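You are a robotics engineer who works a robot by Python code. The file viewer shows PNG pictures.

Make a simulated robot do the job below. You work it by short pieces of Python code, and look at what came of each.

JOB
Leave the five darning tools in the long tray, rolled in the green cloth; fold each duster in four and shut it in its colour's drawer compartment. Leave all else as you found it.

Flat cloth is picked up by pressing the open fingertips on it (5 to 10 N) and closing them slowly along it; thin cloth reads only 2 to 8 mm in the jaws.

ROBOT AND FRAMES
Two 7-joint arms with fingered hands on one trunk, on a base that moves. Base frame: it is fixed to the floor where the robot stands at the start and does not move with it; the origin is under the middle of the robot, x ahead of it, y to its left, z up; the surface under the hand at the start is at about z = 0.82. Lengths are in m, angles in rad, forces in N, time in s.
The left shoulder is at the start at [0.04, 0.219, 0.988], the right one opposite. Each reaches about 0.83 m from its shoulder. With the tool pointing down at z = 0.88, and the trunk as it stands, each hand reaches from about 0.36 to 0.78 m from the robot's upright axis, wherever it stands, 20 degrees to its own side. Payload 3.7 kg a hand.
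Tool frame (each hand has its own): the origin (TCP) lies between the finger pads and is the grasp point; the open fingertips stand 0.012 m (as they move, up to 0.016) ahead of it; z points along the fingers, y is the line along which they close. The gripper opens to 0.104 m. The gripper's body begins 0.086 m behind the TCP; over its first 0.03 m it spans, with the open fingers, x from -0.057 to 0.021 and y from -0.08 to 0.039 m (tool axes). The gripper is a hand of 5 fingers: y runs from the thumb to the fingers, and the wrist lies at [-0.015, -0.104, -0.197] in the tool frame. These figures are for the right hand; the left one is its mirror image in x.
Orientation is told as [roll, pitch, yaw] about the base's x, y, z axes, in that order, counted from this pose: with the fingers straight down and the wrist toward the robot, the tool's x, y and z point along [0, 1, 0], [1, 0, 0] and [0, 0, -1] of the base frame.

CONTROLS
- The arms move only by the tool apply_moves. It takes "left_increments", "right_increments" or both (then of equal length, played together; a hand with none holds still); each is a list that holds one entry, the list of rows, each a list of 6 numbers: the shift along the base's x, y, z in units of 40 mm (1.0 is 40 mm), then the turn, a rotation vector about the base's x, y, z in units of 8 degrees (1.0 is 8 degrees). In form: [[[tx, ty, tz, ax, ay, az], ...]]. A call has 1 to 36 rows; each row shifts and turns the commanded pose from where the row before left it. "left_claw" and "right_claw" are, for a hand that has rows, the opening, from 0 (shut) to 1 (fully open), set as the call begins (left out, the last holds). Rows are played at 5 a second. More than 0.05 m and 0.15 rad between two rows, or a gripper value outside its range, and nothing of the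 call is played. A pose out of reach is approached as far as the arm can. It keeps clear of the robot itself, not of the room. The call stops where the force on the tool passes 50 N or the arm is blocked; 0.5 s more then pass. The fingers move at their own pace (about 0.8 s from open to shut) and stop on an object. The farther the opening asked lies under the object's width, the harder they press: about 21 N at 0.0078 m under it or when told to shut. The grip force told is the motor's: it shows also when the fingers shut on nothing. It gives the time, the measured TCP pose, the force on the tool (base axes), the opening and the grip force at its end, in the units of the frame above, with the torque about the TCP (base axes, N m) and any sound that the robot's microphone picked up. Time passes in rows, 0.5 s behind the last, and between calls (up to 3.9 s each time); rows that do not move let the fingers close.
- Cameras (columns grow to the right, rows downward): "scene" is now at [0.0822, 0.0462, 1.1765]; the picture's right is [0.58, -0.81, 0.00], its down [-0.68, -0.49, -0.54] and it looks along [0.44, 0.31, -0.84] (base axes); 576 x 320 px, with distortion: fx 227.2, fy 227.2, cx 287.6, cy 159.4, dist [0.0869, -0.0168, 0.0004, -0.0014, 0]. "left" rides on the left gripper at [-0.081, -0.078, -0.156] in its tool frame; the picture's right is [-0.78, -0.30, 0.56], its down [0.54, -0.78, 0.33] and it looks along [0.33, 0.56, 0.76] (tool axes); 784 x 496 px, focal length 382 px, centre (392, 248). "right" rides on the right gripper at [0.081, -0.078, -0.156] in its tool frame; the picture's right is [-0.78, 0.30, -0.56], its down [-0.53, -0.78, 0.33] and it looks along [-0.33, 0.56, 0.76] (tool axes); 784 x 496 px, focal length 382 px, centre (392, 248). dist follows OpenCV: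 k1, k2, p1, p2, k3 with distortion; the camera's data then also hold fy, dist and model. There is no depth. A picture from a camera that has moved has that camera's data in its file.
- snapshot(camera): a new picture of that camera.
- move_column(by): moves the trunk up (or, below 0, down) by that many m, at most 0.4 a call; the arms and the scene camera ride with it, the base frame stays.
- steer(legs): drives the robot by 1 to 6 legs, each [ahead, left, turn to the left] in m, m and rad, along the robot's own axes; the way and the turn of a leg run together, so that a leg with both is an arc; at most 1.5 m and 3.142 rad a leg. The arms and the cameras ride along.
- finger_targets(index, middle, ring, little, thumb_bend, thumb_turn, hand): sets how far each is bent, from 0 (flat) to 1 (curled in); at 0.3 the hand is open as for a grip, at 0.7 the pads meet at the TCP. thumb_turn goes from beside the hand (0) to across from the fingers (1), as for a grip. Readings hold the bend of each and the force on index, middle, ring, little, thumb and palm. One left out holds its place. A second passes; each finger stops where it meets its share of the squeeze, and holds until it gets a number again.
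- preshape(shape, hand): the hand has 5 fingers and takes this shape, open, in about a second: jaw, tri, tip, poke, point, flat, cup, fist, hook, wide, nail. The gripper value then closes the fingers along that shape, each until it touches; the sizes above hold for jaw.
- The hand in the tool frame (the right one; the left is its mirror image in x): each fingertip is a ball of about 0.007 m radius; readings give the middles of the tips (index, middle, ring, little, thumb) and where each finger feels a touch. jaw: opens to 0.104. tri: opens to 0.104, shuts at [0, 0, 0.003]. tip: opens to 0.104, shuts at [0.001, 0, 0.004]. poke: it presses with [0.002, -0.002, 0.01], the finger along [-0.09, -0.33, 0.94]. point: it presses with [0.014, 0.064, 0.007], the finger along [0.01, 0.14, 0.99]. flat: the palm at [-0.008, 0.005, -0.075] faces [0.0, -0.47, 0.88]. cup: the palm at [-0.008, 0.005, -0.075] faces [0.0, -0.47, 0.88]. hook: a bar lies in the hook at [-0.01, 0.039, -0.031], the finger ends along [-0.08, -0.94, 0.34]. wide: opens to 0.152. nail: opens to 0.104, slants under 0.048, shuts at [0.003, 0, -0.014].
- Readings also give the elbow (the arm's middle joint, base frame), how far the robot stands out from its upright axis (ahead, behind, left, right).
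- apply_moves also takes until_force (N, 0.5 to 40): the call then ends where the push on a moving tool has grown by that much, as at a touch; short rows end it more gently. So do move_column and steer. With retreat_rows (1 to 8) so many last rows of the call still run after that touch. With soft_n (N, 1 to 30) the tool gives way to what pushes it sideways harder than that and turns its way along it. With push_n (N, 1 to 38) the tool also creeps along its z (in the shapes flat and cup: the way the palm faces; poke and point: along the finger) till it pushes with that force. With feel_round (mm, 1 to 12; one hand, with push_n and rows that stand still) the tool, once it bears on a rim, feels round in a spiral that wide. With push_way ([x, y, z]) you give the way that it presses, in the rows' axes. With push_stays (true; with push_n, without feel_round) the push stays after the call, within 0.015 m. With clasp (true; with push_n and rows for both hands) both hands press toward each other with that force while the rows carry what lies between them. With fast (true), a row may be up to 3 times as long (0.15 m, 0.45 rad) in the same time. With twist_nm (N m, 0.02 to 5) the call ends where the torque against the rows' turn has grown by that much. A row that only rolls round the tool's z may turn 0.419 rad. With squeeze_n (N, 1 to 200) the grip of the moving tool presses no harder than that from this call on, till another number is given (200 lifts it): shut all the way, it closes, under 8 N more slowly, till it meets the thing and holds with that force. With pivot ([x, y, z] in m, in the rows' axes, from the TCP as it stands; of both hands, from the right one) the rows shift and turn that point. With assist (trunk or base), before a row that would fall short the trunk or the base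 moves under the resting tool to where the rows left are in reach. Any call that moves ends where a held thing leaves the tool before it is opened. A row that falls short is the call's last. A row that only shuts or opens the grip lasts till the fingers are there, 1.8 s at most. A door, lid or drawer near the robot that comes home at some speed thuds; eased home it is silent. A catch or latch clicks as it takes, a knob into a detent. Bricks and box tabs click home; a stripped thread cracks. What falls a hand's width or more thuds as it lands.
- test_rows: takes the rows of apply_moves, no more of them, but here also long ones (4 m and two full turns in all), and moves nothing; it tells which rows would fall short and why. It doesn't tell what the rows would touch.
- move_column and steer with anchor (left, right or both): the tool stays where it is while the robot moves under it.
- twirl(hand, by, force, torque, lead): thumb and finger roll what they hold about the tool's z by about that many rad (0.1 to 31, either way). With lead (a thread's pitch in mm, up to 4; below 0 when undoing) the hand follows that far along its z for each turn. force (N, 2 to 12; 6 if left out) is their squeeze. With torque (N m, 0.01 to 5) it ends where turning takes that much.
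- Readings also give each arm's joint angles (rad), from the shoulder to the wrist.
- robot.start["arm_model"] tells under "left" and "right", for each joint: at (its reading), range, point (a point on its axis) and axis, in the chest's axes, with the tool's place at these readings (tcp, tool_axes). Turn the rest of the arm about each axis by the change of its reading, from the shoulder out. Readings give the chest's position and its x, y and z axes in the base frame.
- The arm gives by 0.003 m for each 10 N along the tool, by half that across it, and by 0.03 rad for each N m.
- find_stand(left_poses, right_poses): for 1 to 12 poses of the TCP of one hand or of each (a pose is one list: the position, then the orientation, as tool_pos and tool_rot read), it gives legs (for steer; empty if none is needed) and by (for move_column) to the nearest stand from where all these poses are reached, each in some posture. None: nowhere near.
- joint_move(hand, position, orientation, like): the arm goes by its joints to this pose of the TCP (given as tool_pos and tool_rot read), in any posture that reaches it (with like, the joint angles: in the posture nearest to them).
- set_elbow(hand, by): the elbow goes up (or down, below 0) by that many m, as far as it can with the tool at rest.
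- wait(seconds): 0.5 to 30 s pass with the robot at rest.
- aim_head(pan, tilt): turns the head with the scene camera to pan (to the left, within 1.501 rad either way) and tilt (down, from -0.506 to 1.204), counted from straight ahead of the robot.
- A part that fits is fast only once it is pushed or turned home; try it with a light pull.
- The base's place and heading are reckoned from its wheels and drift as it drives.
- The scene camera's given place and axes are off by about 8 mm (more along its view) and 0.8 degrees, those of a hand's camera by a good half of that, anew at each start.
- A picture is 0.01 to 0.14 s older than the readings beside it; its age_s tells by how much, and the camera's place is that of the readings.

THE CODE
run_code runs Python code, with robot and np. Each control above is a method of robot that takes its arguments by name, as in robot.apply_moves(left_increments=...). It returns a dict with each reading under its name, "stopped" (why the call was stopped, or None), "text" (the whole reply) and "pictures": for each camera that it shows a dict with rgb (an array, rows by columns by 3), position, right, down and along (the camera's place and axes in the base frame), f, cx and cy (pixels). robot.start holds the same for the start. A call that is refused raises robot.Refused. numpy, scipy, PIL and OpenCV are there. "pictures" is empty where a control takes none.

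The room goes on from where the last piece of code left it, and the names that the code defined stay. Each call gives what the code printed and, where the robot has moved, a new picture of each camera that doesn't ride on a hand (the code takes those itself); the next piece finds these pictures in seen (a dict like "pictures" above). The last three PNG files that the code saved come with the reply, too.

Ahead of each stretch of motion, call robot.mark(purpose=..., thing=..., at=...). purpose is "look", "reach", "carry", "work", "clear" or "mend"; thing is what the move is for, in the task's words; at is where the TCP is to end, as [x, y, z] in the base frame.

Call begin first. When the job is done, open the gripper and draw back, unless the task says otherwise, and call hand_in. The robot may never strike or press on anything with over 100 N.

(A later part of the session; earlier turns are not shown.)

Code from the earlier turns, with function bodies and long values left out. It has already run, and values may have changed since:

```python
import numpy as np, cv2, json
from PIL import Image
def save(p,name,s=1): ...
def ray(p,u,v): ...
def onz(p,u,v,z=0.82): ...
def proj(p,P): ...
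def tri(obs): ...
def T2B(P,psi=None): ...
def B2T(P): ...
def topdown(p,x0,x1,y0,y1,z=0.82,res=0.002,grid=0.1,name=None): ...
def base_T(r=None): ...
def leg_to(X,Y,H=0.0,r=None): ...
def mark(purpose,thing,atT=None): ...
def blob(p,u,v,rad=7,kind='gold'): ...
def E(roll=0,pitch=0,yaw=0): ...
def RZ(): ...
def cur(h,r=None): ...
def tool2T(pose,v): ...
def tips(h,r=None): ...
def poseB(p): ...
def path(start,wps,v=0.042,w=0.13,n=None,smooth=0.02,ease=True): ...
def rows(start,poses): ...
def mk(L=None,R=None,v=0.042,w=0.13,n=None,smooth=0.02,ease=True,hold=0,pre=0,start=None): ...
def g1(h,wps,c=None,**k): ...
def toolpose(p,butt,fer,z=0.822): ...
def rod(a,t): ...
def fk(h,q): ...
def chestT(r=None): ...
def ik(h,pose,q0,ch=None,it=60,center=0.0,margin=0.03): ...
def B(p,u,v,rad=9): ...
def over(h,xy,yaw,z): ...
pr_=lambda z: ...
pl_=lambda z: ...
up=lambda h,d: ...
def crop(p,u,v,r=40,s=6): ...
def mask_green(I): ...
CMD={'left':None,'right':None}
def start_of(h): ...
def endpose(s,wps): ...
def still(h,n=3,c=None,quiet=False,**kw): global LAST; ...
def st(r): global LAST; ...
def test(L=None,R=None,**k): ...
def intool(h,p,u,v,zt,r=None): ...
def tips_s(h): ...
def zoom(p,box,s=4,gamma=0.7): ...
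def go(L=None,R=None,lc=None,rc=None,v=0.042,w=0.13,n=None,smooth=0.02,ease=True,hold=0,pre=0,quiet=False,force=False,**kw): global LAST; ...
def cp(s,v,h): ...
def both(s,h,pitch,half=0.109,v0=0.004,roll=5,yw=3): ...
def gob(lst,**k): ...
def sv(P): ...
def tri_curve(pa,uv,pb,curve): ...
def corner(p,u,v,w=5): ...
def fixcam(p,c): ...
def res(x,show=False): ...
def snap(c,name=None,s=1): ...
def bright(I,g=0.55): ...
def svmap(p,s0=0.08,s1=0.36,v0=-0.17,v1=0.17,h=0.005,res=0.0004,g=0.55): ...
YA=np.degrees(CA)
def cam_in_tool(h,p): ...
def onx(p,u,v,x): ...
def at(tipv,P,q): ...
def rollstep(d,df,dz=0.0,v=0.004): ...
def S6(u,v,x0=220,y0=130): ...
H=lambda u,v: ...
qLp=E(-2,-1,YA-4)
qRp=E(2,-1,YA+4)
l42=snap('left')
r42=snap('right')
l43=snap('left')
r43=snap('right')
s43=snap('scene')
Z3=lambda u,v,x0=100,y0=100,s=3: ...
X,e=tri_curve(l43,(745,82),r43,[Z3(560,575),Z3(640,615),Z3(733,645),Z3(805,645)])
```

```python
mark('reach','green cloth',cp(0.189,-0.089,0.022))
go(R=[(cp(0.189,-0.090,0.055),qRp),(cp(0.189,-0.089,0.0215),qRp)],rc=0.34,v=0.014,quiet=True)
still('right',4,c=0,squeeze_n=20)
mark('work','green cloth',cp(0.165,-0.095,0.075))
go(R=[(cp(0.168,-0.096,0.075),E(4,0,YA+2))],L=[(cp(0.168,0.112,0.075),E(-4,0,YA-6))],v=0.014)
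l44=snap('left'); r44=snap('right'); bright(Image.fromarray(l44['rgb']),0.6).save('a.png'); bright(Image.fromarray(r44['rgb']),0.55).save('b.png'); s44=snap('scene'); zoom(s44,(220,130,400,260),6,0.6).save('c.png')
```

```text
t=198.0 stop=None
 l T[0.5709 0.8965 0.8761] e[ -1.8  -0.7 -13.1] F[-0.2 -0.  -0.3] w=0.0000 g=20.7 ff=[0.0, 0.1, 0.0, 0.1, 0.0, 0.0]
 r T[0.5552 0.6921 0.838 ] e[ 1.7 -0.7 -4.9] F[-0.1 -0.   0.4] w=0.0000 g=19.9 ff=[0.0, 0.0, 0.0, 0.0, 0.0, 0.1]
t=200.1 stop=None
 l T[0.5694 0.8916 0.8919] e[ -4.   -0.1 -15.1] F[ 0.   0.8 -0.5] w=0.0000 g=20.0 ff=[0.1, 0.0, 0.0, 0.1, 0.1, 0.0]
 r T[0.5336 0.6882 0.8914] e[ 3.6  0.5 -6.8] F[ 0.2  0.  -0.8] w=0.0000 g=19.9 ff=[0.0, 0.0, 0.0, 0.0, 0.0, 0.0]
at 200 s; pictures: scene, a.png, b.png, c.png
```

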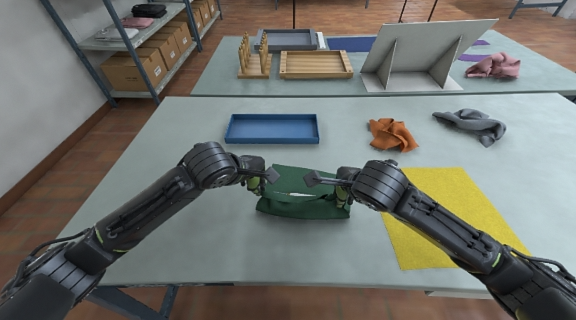

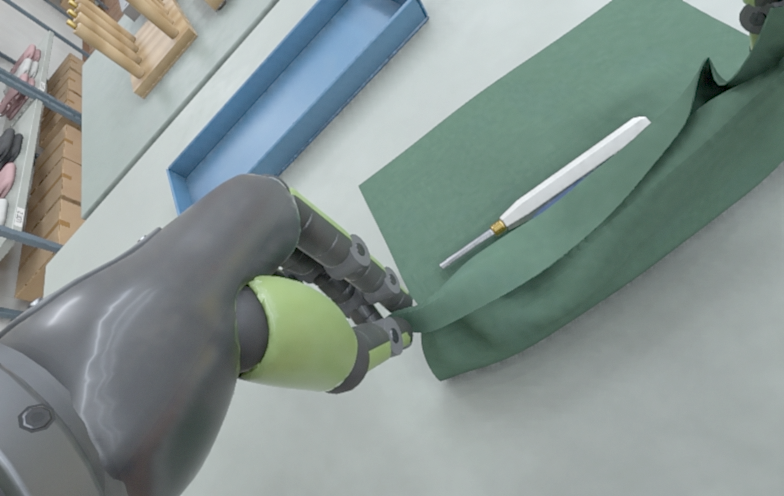

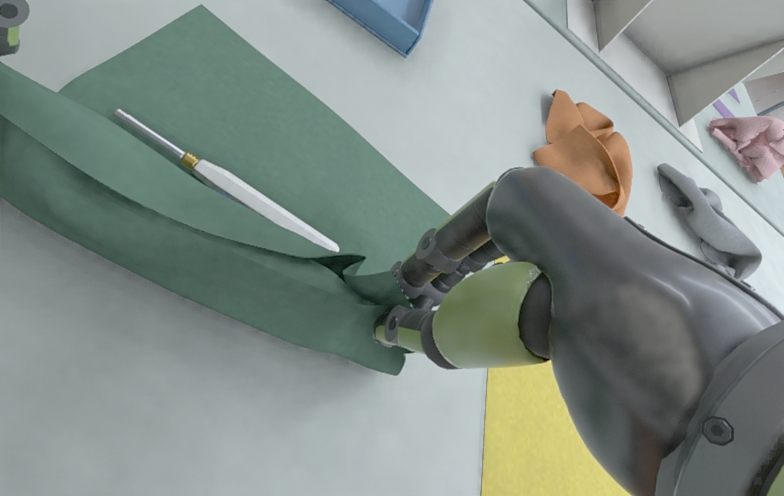

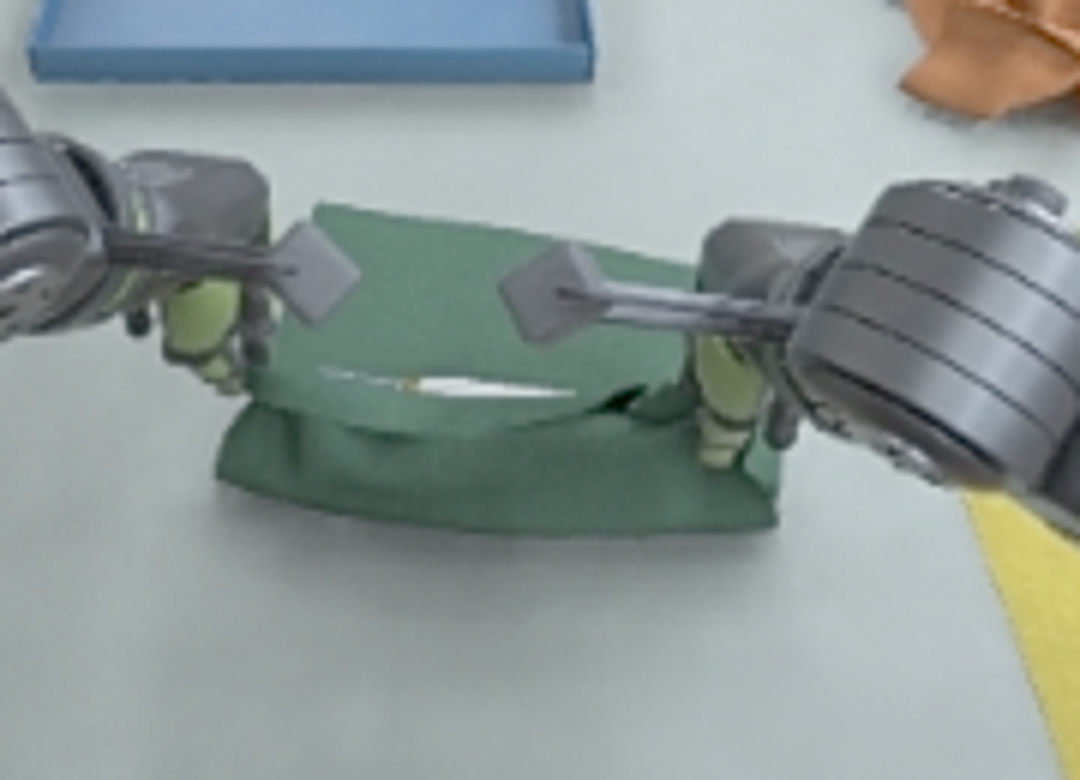

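```python
mark('work','green cloth',cp(0.18,-0.105,0.105))
go(R=[(cp(0.178,-0.106,0.105),E(4,0,YA+0))],L=[(cp(0.188,0.108,0.105),E(-4,0,YA-6))],v=0.008,hold=2)
l45=snap('left'); r45=snap('right'); bright(Image.fromarray(l45['rgb']),0.6).save('a.png'); bright(Image.fromarray(r45['rgb']),0.55).save('b.png'); s45=snap('scene'); zoom(s45,(220,130,400,260),6,0.6).save('c.png')
```

```text
t=202.0 stop=None
 l T[0.588  0.8847 0.9235] e[ -3.9  -0.1 -15.1] F[0.3 0.4 0.2] w=0.0000 g=20.2 ff=[0.0, 0.1, 0.1, 0.1, 0.1, 0.1]
 r T[0.5428 0.6766 0.9205] e[ 3.7  0.5 -8.8] F[-0.   0.1 -0.3] w=0.0000 g=19.7 ff=[0.1, 0.1, 0.0, 0.0, 0.1, 0.0]
at 202 s; pictures: scene, a.png, b.png, c.png
```

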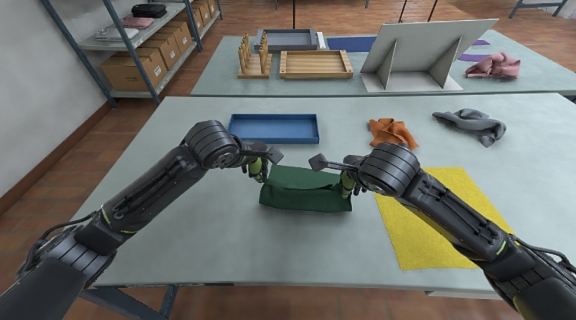

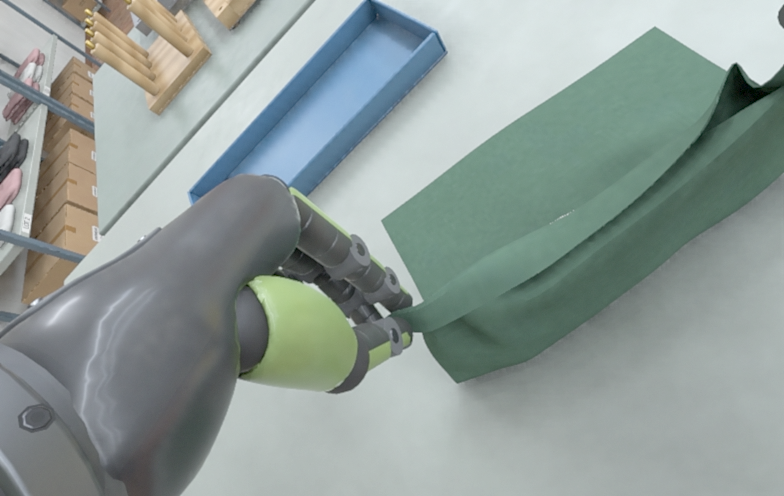

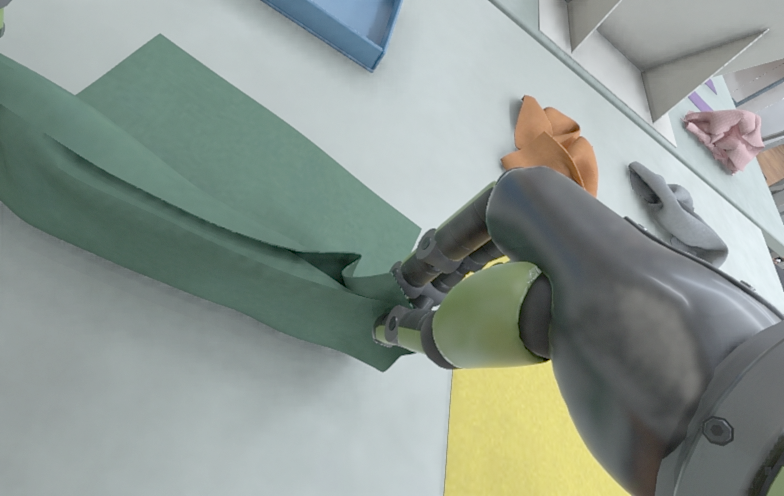

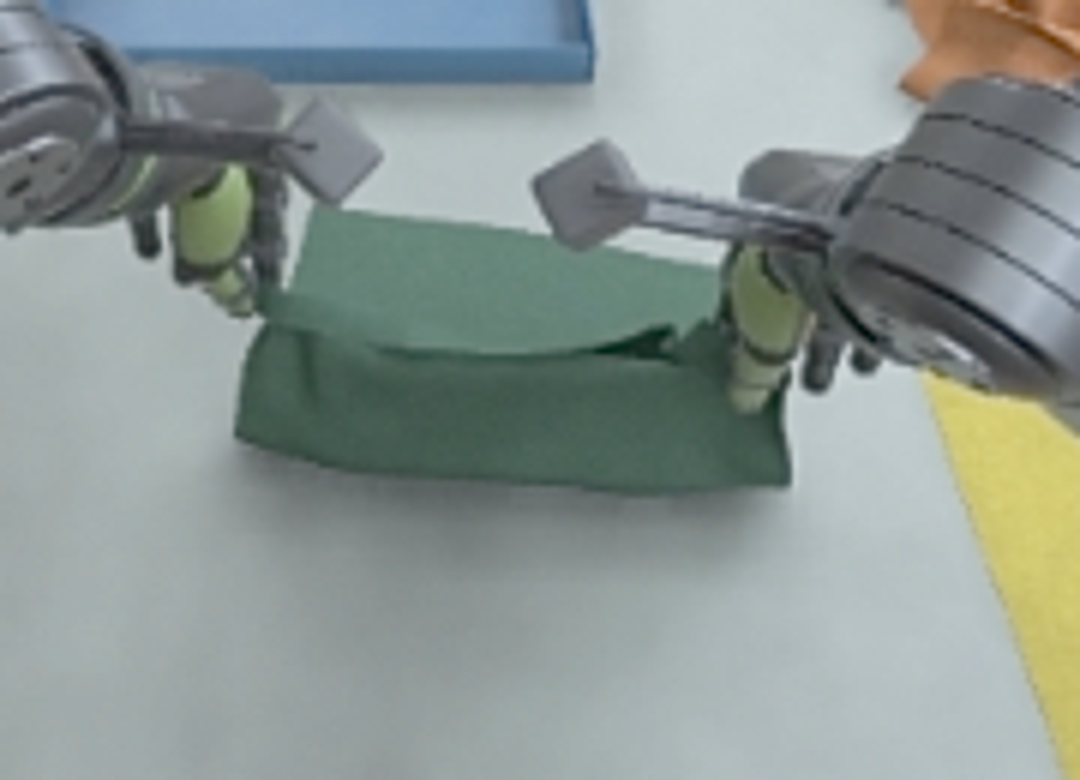

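```python
print('white front',sv(B2T(onz(l45,562,217,0.830))),'far',sv(B2T(onz(l45,382,222,0.8215))),sv(B2T(onz(l45,655,27,0.8215))))
print('rear',[np.round(sv(B2T(onz(s45,*S6(u,v),0.826))),3) for u,v in((350,472),(500,484),(650,495))],[np.round(sv(B2T(onz(l45,u,v,0.83))),3) for u,v in((530,358),(620,293),(700,235))])
```

```text
white front [0.2244 0.001  0.01  ] far [0.3267 0.1154 0.0015] [ 0.3123 -0.1416  0.0015]
rear [array([0.164, 0.063, 0.006]), array([ 0.169, -0.006,  0.006]), array([ 0.175, -0.073,  0.006])] [array([0.159, 0.072, 0.01 ]), array([0.163, 0.007, 0.01 ]), array([ 0.167, -0.046,  0.01 ])]
at 202 s; pictures: none, as the robot has not moved
```

```python
go(R=[(cp(0.186,-0.108,0.117),E(4,0,YA-1))],L=[(cp(0.208,0.106,0.133),E(-4,0,YA-7))],v=0.008,hold=2,quiet=True)
l46=snap('left'); r46=snap('right'); bright(Image.fromarray(l46['rgb']),0.6).save('a.png'); s46=snap('scene'); zoom(s46,(220,130,400,260),6,0.6).save('c.png')
print('far',sv(B2T(onz(l46,382,222,0.8215))))
```

```text
far [0.3705 0.1183 0.0015]
at 204 s; pictures: scene, a.png, c.png
```

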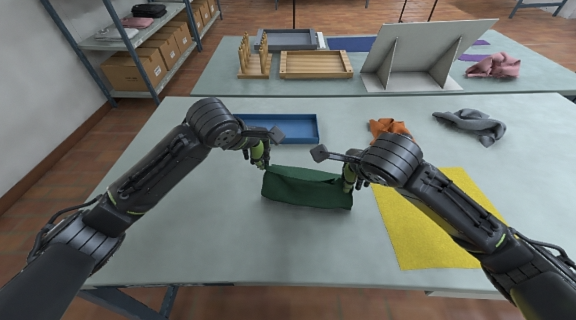

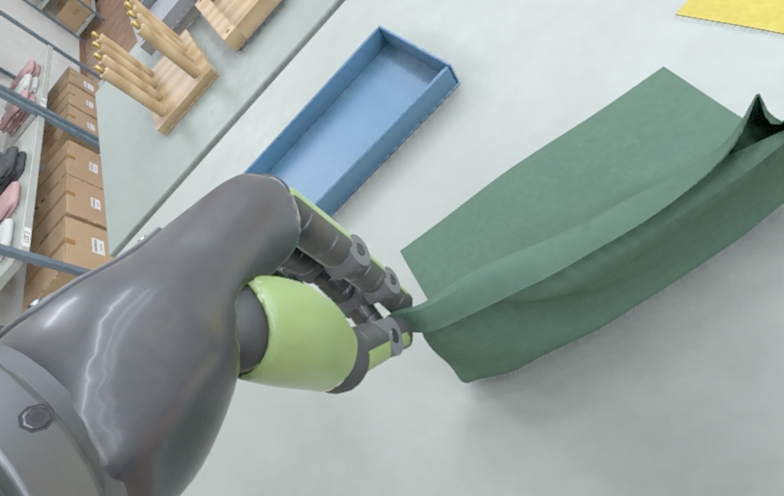

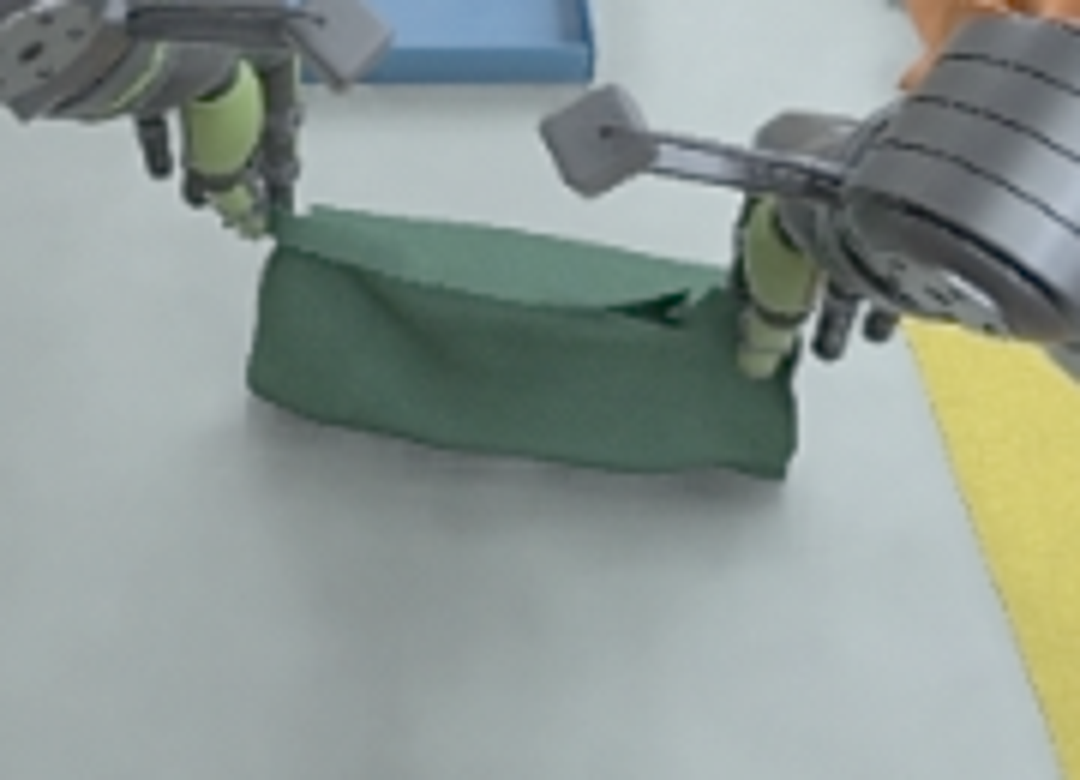

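```python
mark('work','green cloth',cp(0.11,-0.10,0.08))
go(R=[(cp(0.15,-0.106,0.11),E(4,0,YA-1)),(cp(0.108,-0.102,0.078),E(4,0,YA-1))],L=[(cp(0.165,0.108,0.122),E(-4,0,YA-7)),(cp(0.118,0.112,0.086),E(-4,0,YA-7))],v=0.02,quiet=True)
l47=snap('left'); r47=snap('right'); bright(Image.fromarray(l47['rgb']),0.6).save('a.png'); s47=snap('scene'); svmap(s47,h=0.009).save('c.png'); svmap(l47,h=0.009).save('b.png')
```

```text
at 206 s; pictures: scene, a.png, c.png, b.png
```

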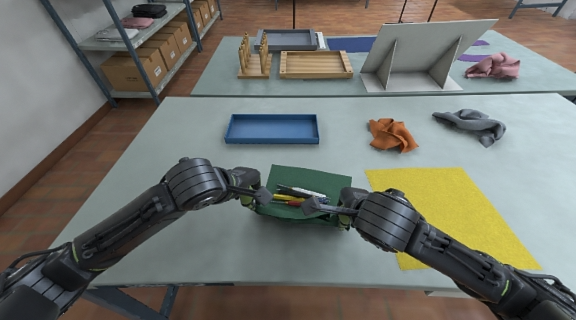

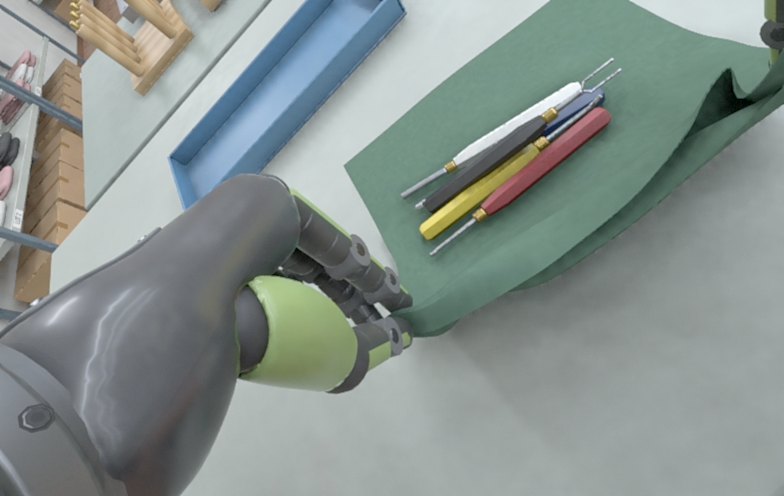

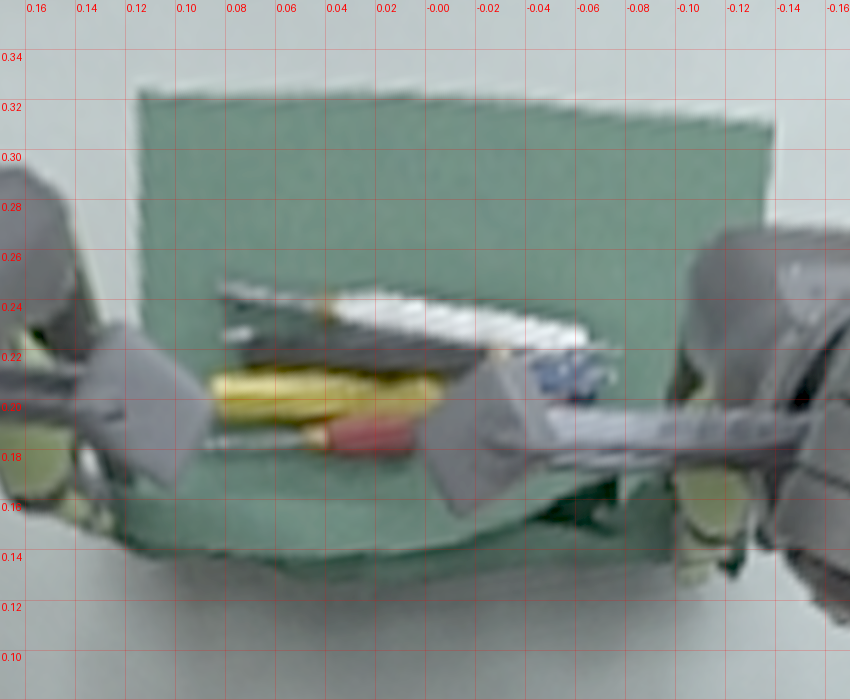

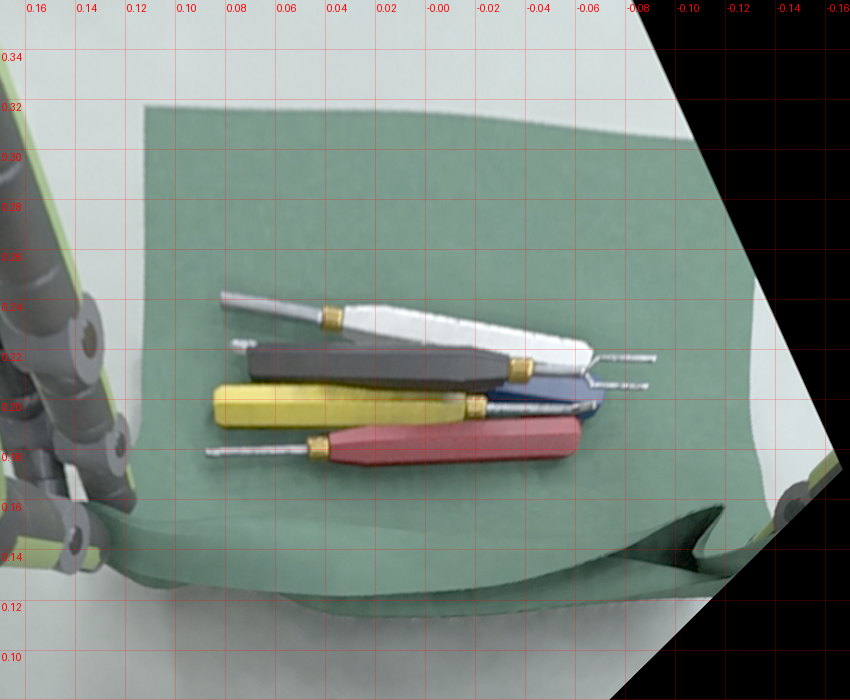

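```python
mark('work','green cloth',cp(0.06,-0.10,0.017))
go(R=[(cp(0.078,-0.102,0.04),E(4,0,YA-1)),(cp(0.070,-0.102,0.018),E(3,0,YA-1))],L=[(cp(0.08,0.112,0.045),E(-4,0,YA-6)),(cp(0.066,0.112,0.018),E(-3,0,YA-6))],v=0.018,quiet=True)
mark('clear','green cloth',cp(0.06,-0.10,0.07))
go(R=[(cp(0.066,-0.102,0.022),None),(cp(0.07,-0.104,0.07),None)],L=[(cp(0.062,0.112,0.022),None),(cp(0.07,0.114,0.07),None)],lc=0.3,rc=0.3,pre=2,v=0.016)
l48=snap('left'); r48=snap('right'); bright(Image.fromarray(l48['rgb']),0.6).save('a.png'); bright(Image.fromarray(r48['rgb']),0.55).save('b.png'); s48=snap('scene'); svmap(s48,s0=-0.02,h=0.003,res=0.0005).save('c.png')
```

```text
Traceback (most recent call last):
  File "code73", line 5, in <module>
    go(R=[(cp(0.066,-0.102,0.022),None),(cp(0.07,-0.104,0.07),None)],L=[(cp(0.062,0.112,0.022),None),(cp(0.07,0.114,0.07),None)],lc=0.3,rc=0.3,pre=2,v=0.016)
    ~~^^^^^^^^^^^^^^^^^^^^^^^^^^^^^^^^^^^^^^^^^^^^^^^^^^^^^^^^^^^^^^^^^^^^^^^^^^^^^^^^^^^^^^^^^^^^^^^^^^^^^^^^^^^^^^^^^^^^^^^^^^^^^^^^^^^^^^^^^^^^^^^^^^^^^^^
  File "code34", line 10, in go
    if 'fall short' in t: raise RuntimeError('\n'.join(l for l in t.split('\n') if 'fingertips' not in l))
                          ^^^^^^^^^^^^^^^^^^^^^^^^^^^^^^^^^^^^^^^^^^^^^^^^^^^^^^^^^^^^^^^^^^^^^^^^^^^^^^^^
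RuntimeError: right hand would fall short: row 7 (row 7: joint 4, 6 at its end (1 is at the shoulder); short by 0.011 m and 0.0 rad; the last pose is in reach with the trunk moved by 0.05 m; with assist the robot looks for a place from which the rows are in reach)
at 209 s; pictures: scene
```

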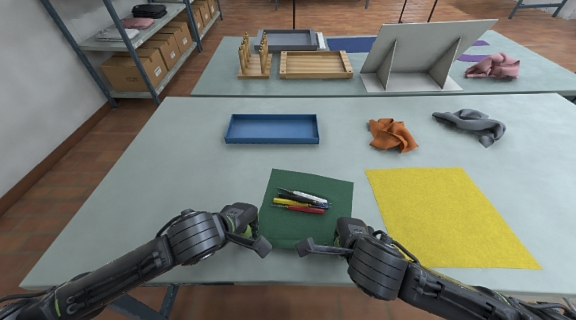

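```python
mark('reach','green cloth',cp(0.28,-0.125,0.07))
go(R=[(cp(0.072,-0.103,0.035),None),(cp(0.10,-0.11,0.065),E(2,3,YA+15)),(cp(0.26,-0.13,0.075),E(0,0,YA+80))],L=[(cp(0.068,0.113,0.035),None),(cp(0.10,0.118,0.065),E(-2,3,YA-20)),(cp(0.27,0.11,0.075),E(0,0,YA-90))],lc=0.3,rc=0.3,pre=2,v=0.03,smooth=0.012)
l48=snap('left'); r48=snap('right'); svmap(l48,s0=-0.04,h=0.0015,res=0.0005).save('a.png'); svmap(r48,s0=-0.04,h=0.0015,res=0.0005).save('b.png'); s48=snap('scene'); zoom(s48,(220,140,400,290),6,0.6).save('c.png')
```

```text
t=214.5 stop=None
 l T[0.6703 0.875  0.8916] e[ -0.1   0.3 -99. ] F[-0.6  0.1  0.7] w=0.0315 g=0.1 ff=[0.1, 0.1, 0.1, 0.0, 0.0, 0.1]
 r T[0.6192 0.6396 0.8905] e[ 0.   0.2 71.2] F[-0.6 -0.1  0. ] w=0.0319 g=0.1 ff=[0.0, 0.0, 0.1, 0.1, 0.0, 0.0]
at 215 s; pictures: scene, a.png, b.png, c.png
```

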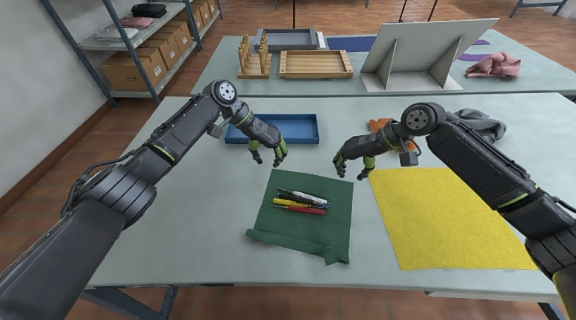

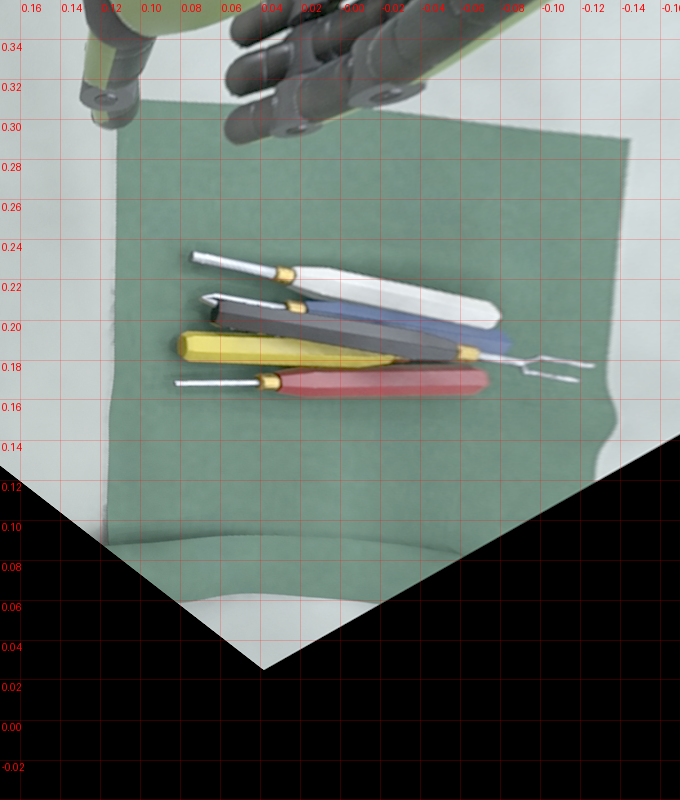

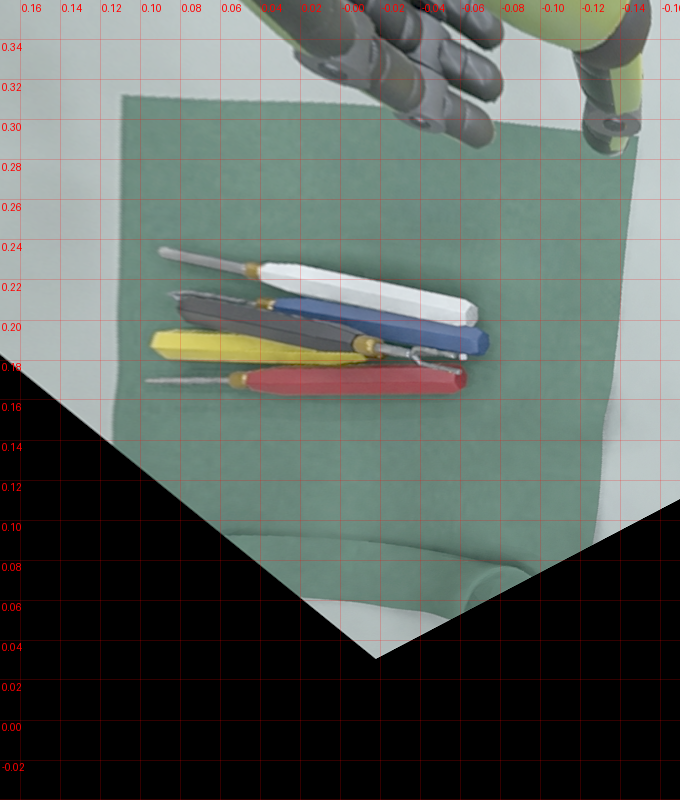

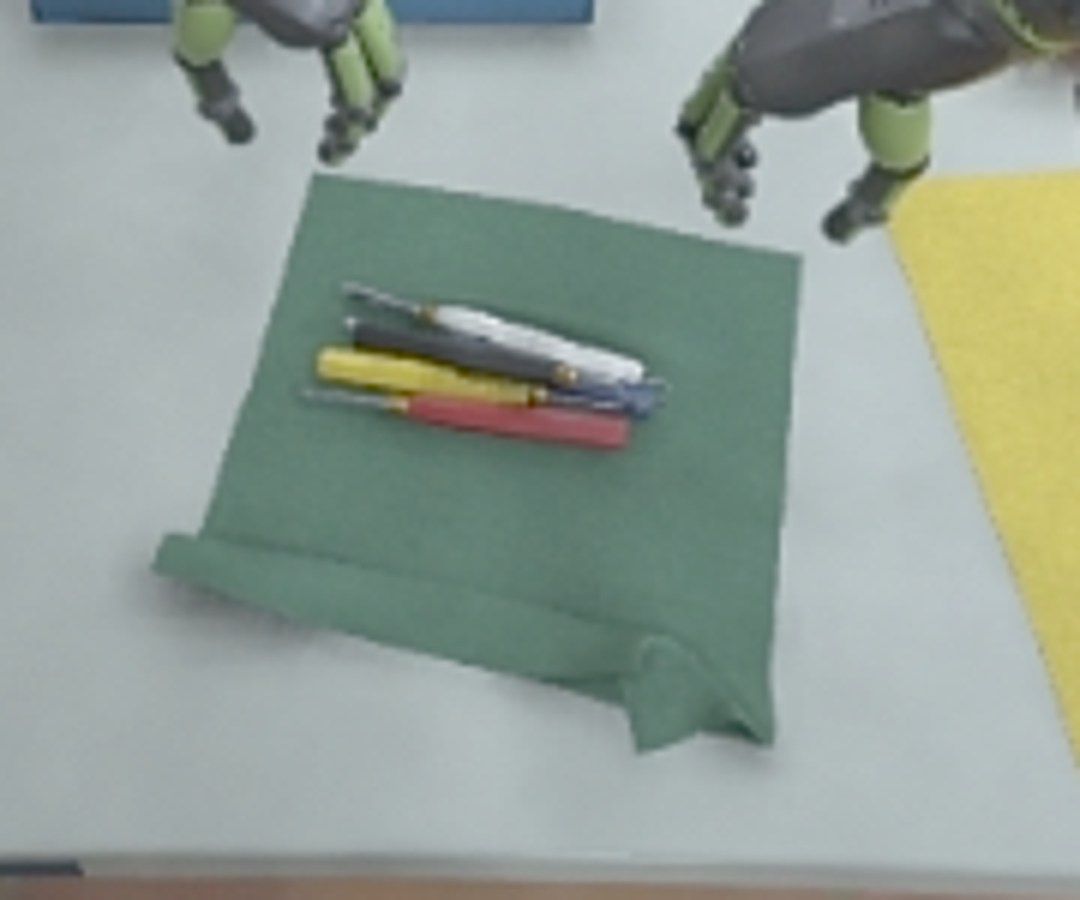

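```python
cl=cp(0.311,0.110,0); cr=cp(0.291,-0.147,0)
V=(cl-cr)/np.linalg.norm(cl-cr); U=np.array([V[1],-V[0],0]); CA=np.arctan2(U[1],U[0]); YA=np.degrees(CA); C0=(cl+cr)/2-0.32*U; HW=np.linalg.norm(cl-cr)/2
print(YA,C0,HW)
for h in('left','right'): LAST=robot.finger_targets(index=0.66,middle=0.66,ring=0.66,little=0.66,thumb_bend=0.48,hand=h)
tl=LAST['left_fingertips'][4]; tr=LAST['right_fingertips'][4]; print(tl,tr)
qLs=E(0,-1.5,YA-90); qRs=E(0,-1.5,YA+90)
mark('reach','green cloth',at(tr,cp(0.311,-HW+0.007,0.011),qRs)[0])
go(L=[at(tl,cp(0.311,HW-0.007,0.04),qLs),at(tl,cp(0.311,HW-0.007,0.0115),qLs)],R=[at(tr,cp(0.311,-HW+0.007,0.04),qRs),at(tr,cp(0.311,-HW+0.007,0.0115),qRs)],v=0.016,quiet=True)
still('both',4,push_n=5)
def tsv(): print([np.round(sv(x),4) for x in tips('left')[[0,1,4]]],[np.round(sv(x),4) for x in tips('right')[[0,1,4]]])
tsv()
l49=snap('left'); r49=snap('right'); zoom(l49,(300,200,540,400),4,0.55).save('a.png'); zoom(r49,(244,200,484,400),4,0.55).save('b.png')
```

```text
-13.449847066655929 [0.3682 0.8171 0.82  ] 0.12888851771977203
[0.0012, -0.036, 0.0033] [-0.0025, -0.0362, 0.0027]
t=219.7 stop=None
 l T[0.6914 0.8287 0.8328] e[   0.2   -1.1 -103.2] F[-0.4  0.   4.9] w=0.0338 g=1.8 ff=[0.0, 0.0, 0.0, 0.0, 2.5, 0.0]
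 r T[0.6463 0.6635 0.8325] e[-0.1 -1.  76.3] F[-0.5  0.3  5.2] w=0.0348 g=0.0 ff=[0.0, 0.1, 0.0, 0.0, 0.0, 0.0]
[array([0.3059, 0.0743, 0.009 ]), array([0.3228, 0.0756, 0.0093]), array([0.3134, 0.1227, 0.0074])] [array([ 0.3009, -0.0718,  0.0089]), array([ 0.3176, -0.0728,  0.0091]), array([ 0.3083, -0.1214,  0.0083])]
at 220 s; pictures: scene, a.png, b.png
```

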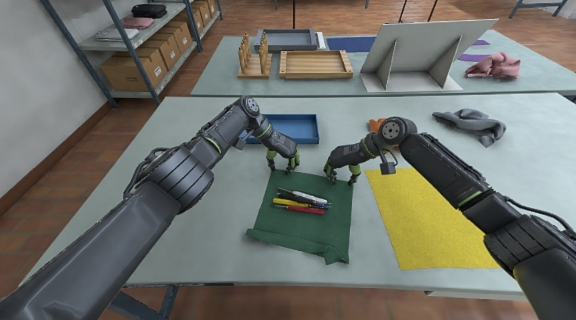

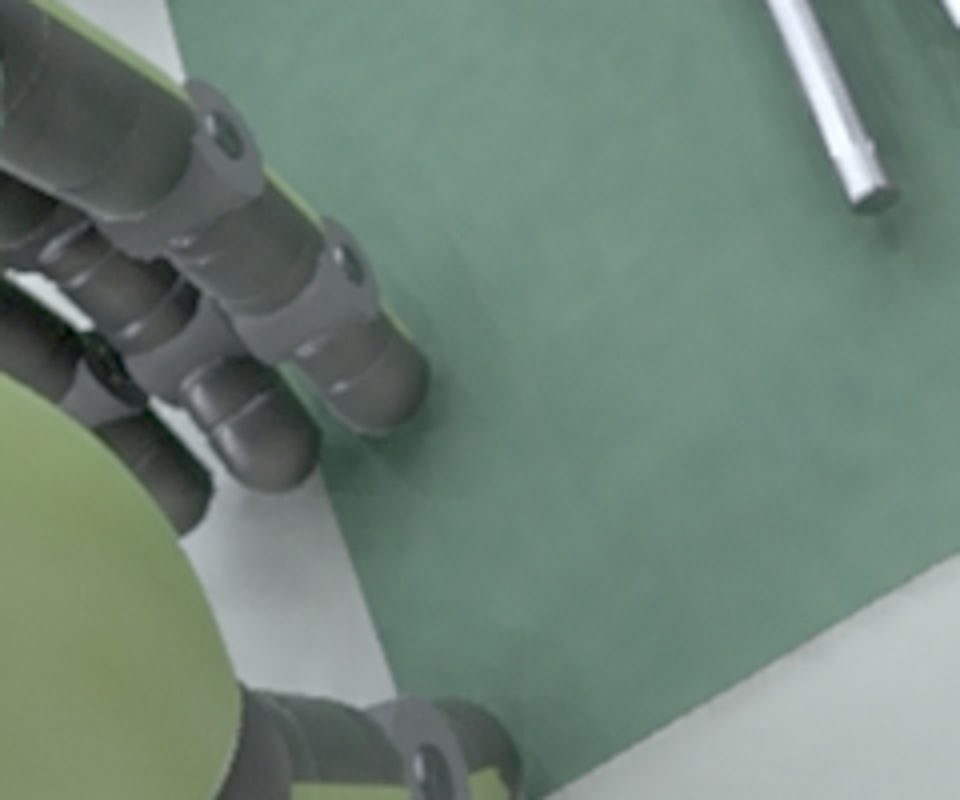

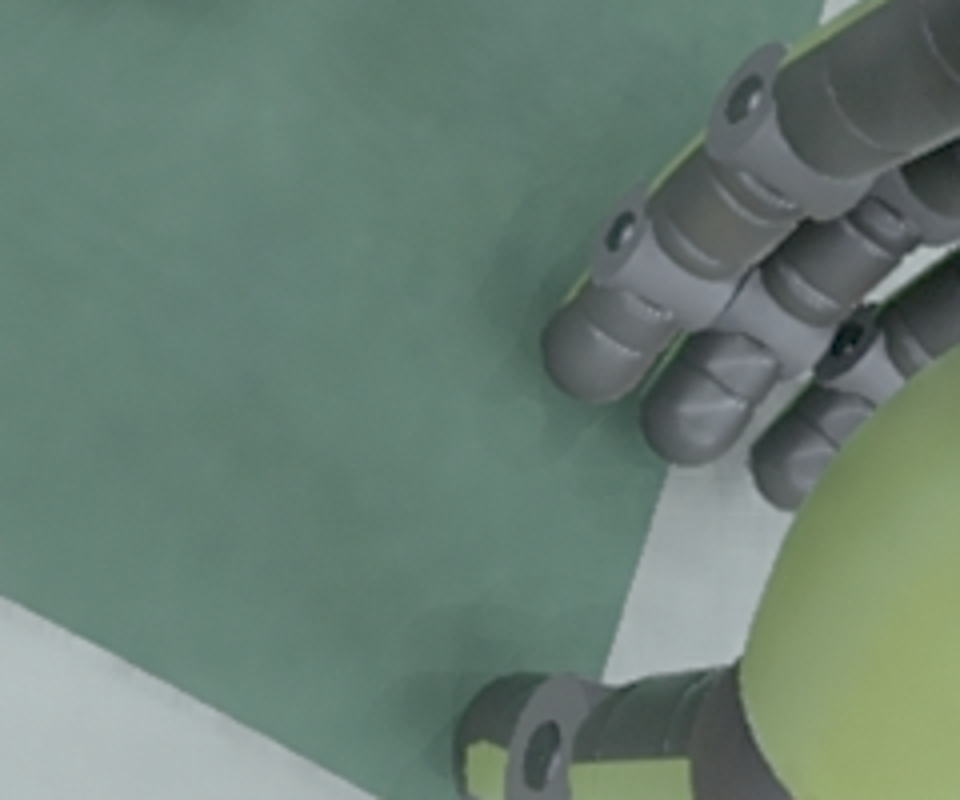

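```python
mark('work','green cloth',cur('right')[0])
for h in('left','right'): LAST=robot.finger_targets(thumb_bend=0.76,hand=h)
tsv()
still('both',3,c=0,squeeze_n=20,quiet=True)
CMD['left']=CMD['right']=None
go(L=[(cur('left')[0]-U*0.008+[0,0,0.03],None)],R=[(cur('right')[0]-U*0.008+[0,0,0.03],None)],v=0.012)
l50=snap('left'); r50=snap('right'); zoom(l50,(250,100,700,450),3,0.55).save('a.png'); zoom(r50,(84,100,534,450),3,0.55).save('b.png'); s50=snap('scene'); zoom(s50,(220,140,400,290),6,0.6).save('c.png')
```

```text
[array([0.3073, 0.0754, 0.0101]), array([0.3242, 0.0766, 0.0103]), array([0.3133, 0.1066, 0.0094])] [array([ 0.3014, -0.0711,  0.0083]), array([ 0.3181, -0.072 ,  0.0085]), array([ 0.303 , -0.0825,  0.0118])]
t=225.5 stop=None
 l T[0.6821 0.8319 0.8595] e[  -0.    -1.2 -103.3] F[-1.4  0.3 -0.2] w=0.0000 g=20.3 ff=[0.0, 0.1, 0.1, 0.1, 0.0, 0.0]
 r T[0.6379 0.6647 0.8595] e[-0.1 -1.1 76.3] F[ 0.1 -0.1  0.5] w=0.0000 g=20.3 ff=[0.0, 0.0, 0.0, 0.0, 0.0, 0.1]
at 227 s; pictures: scene, a.png, b.png, c.png
```

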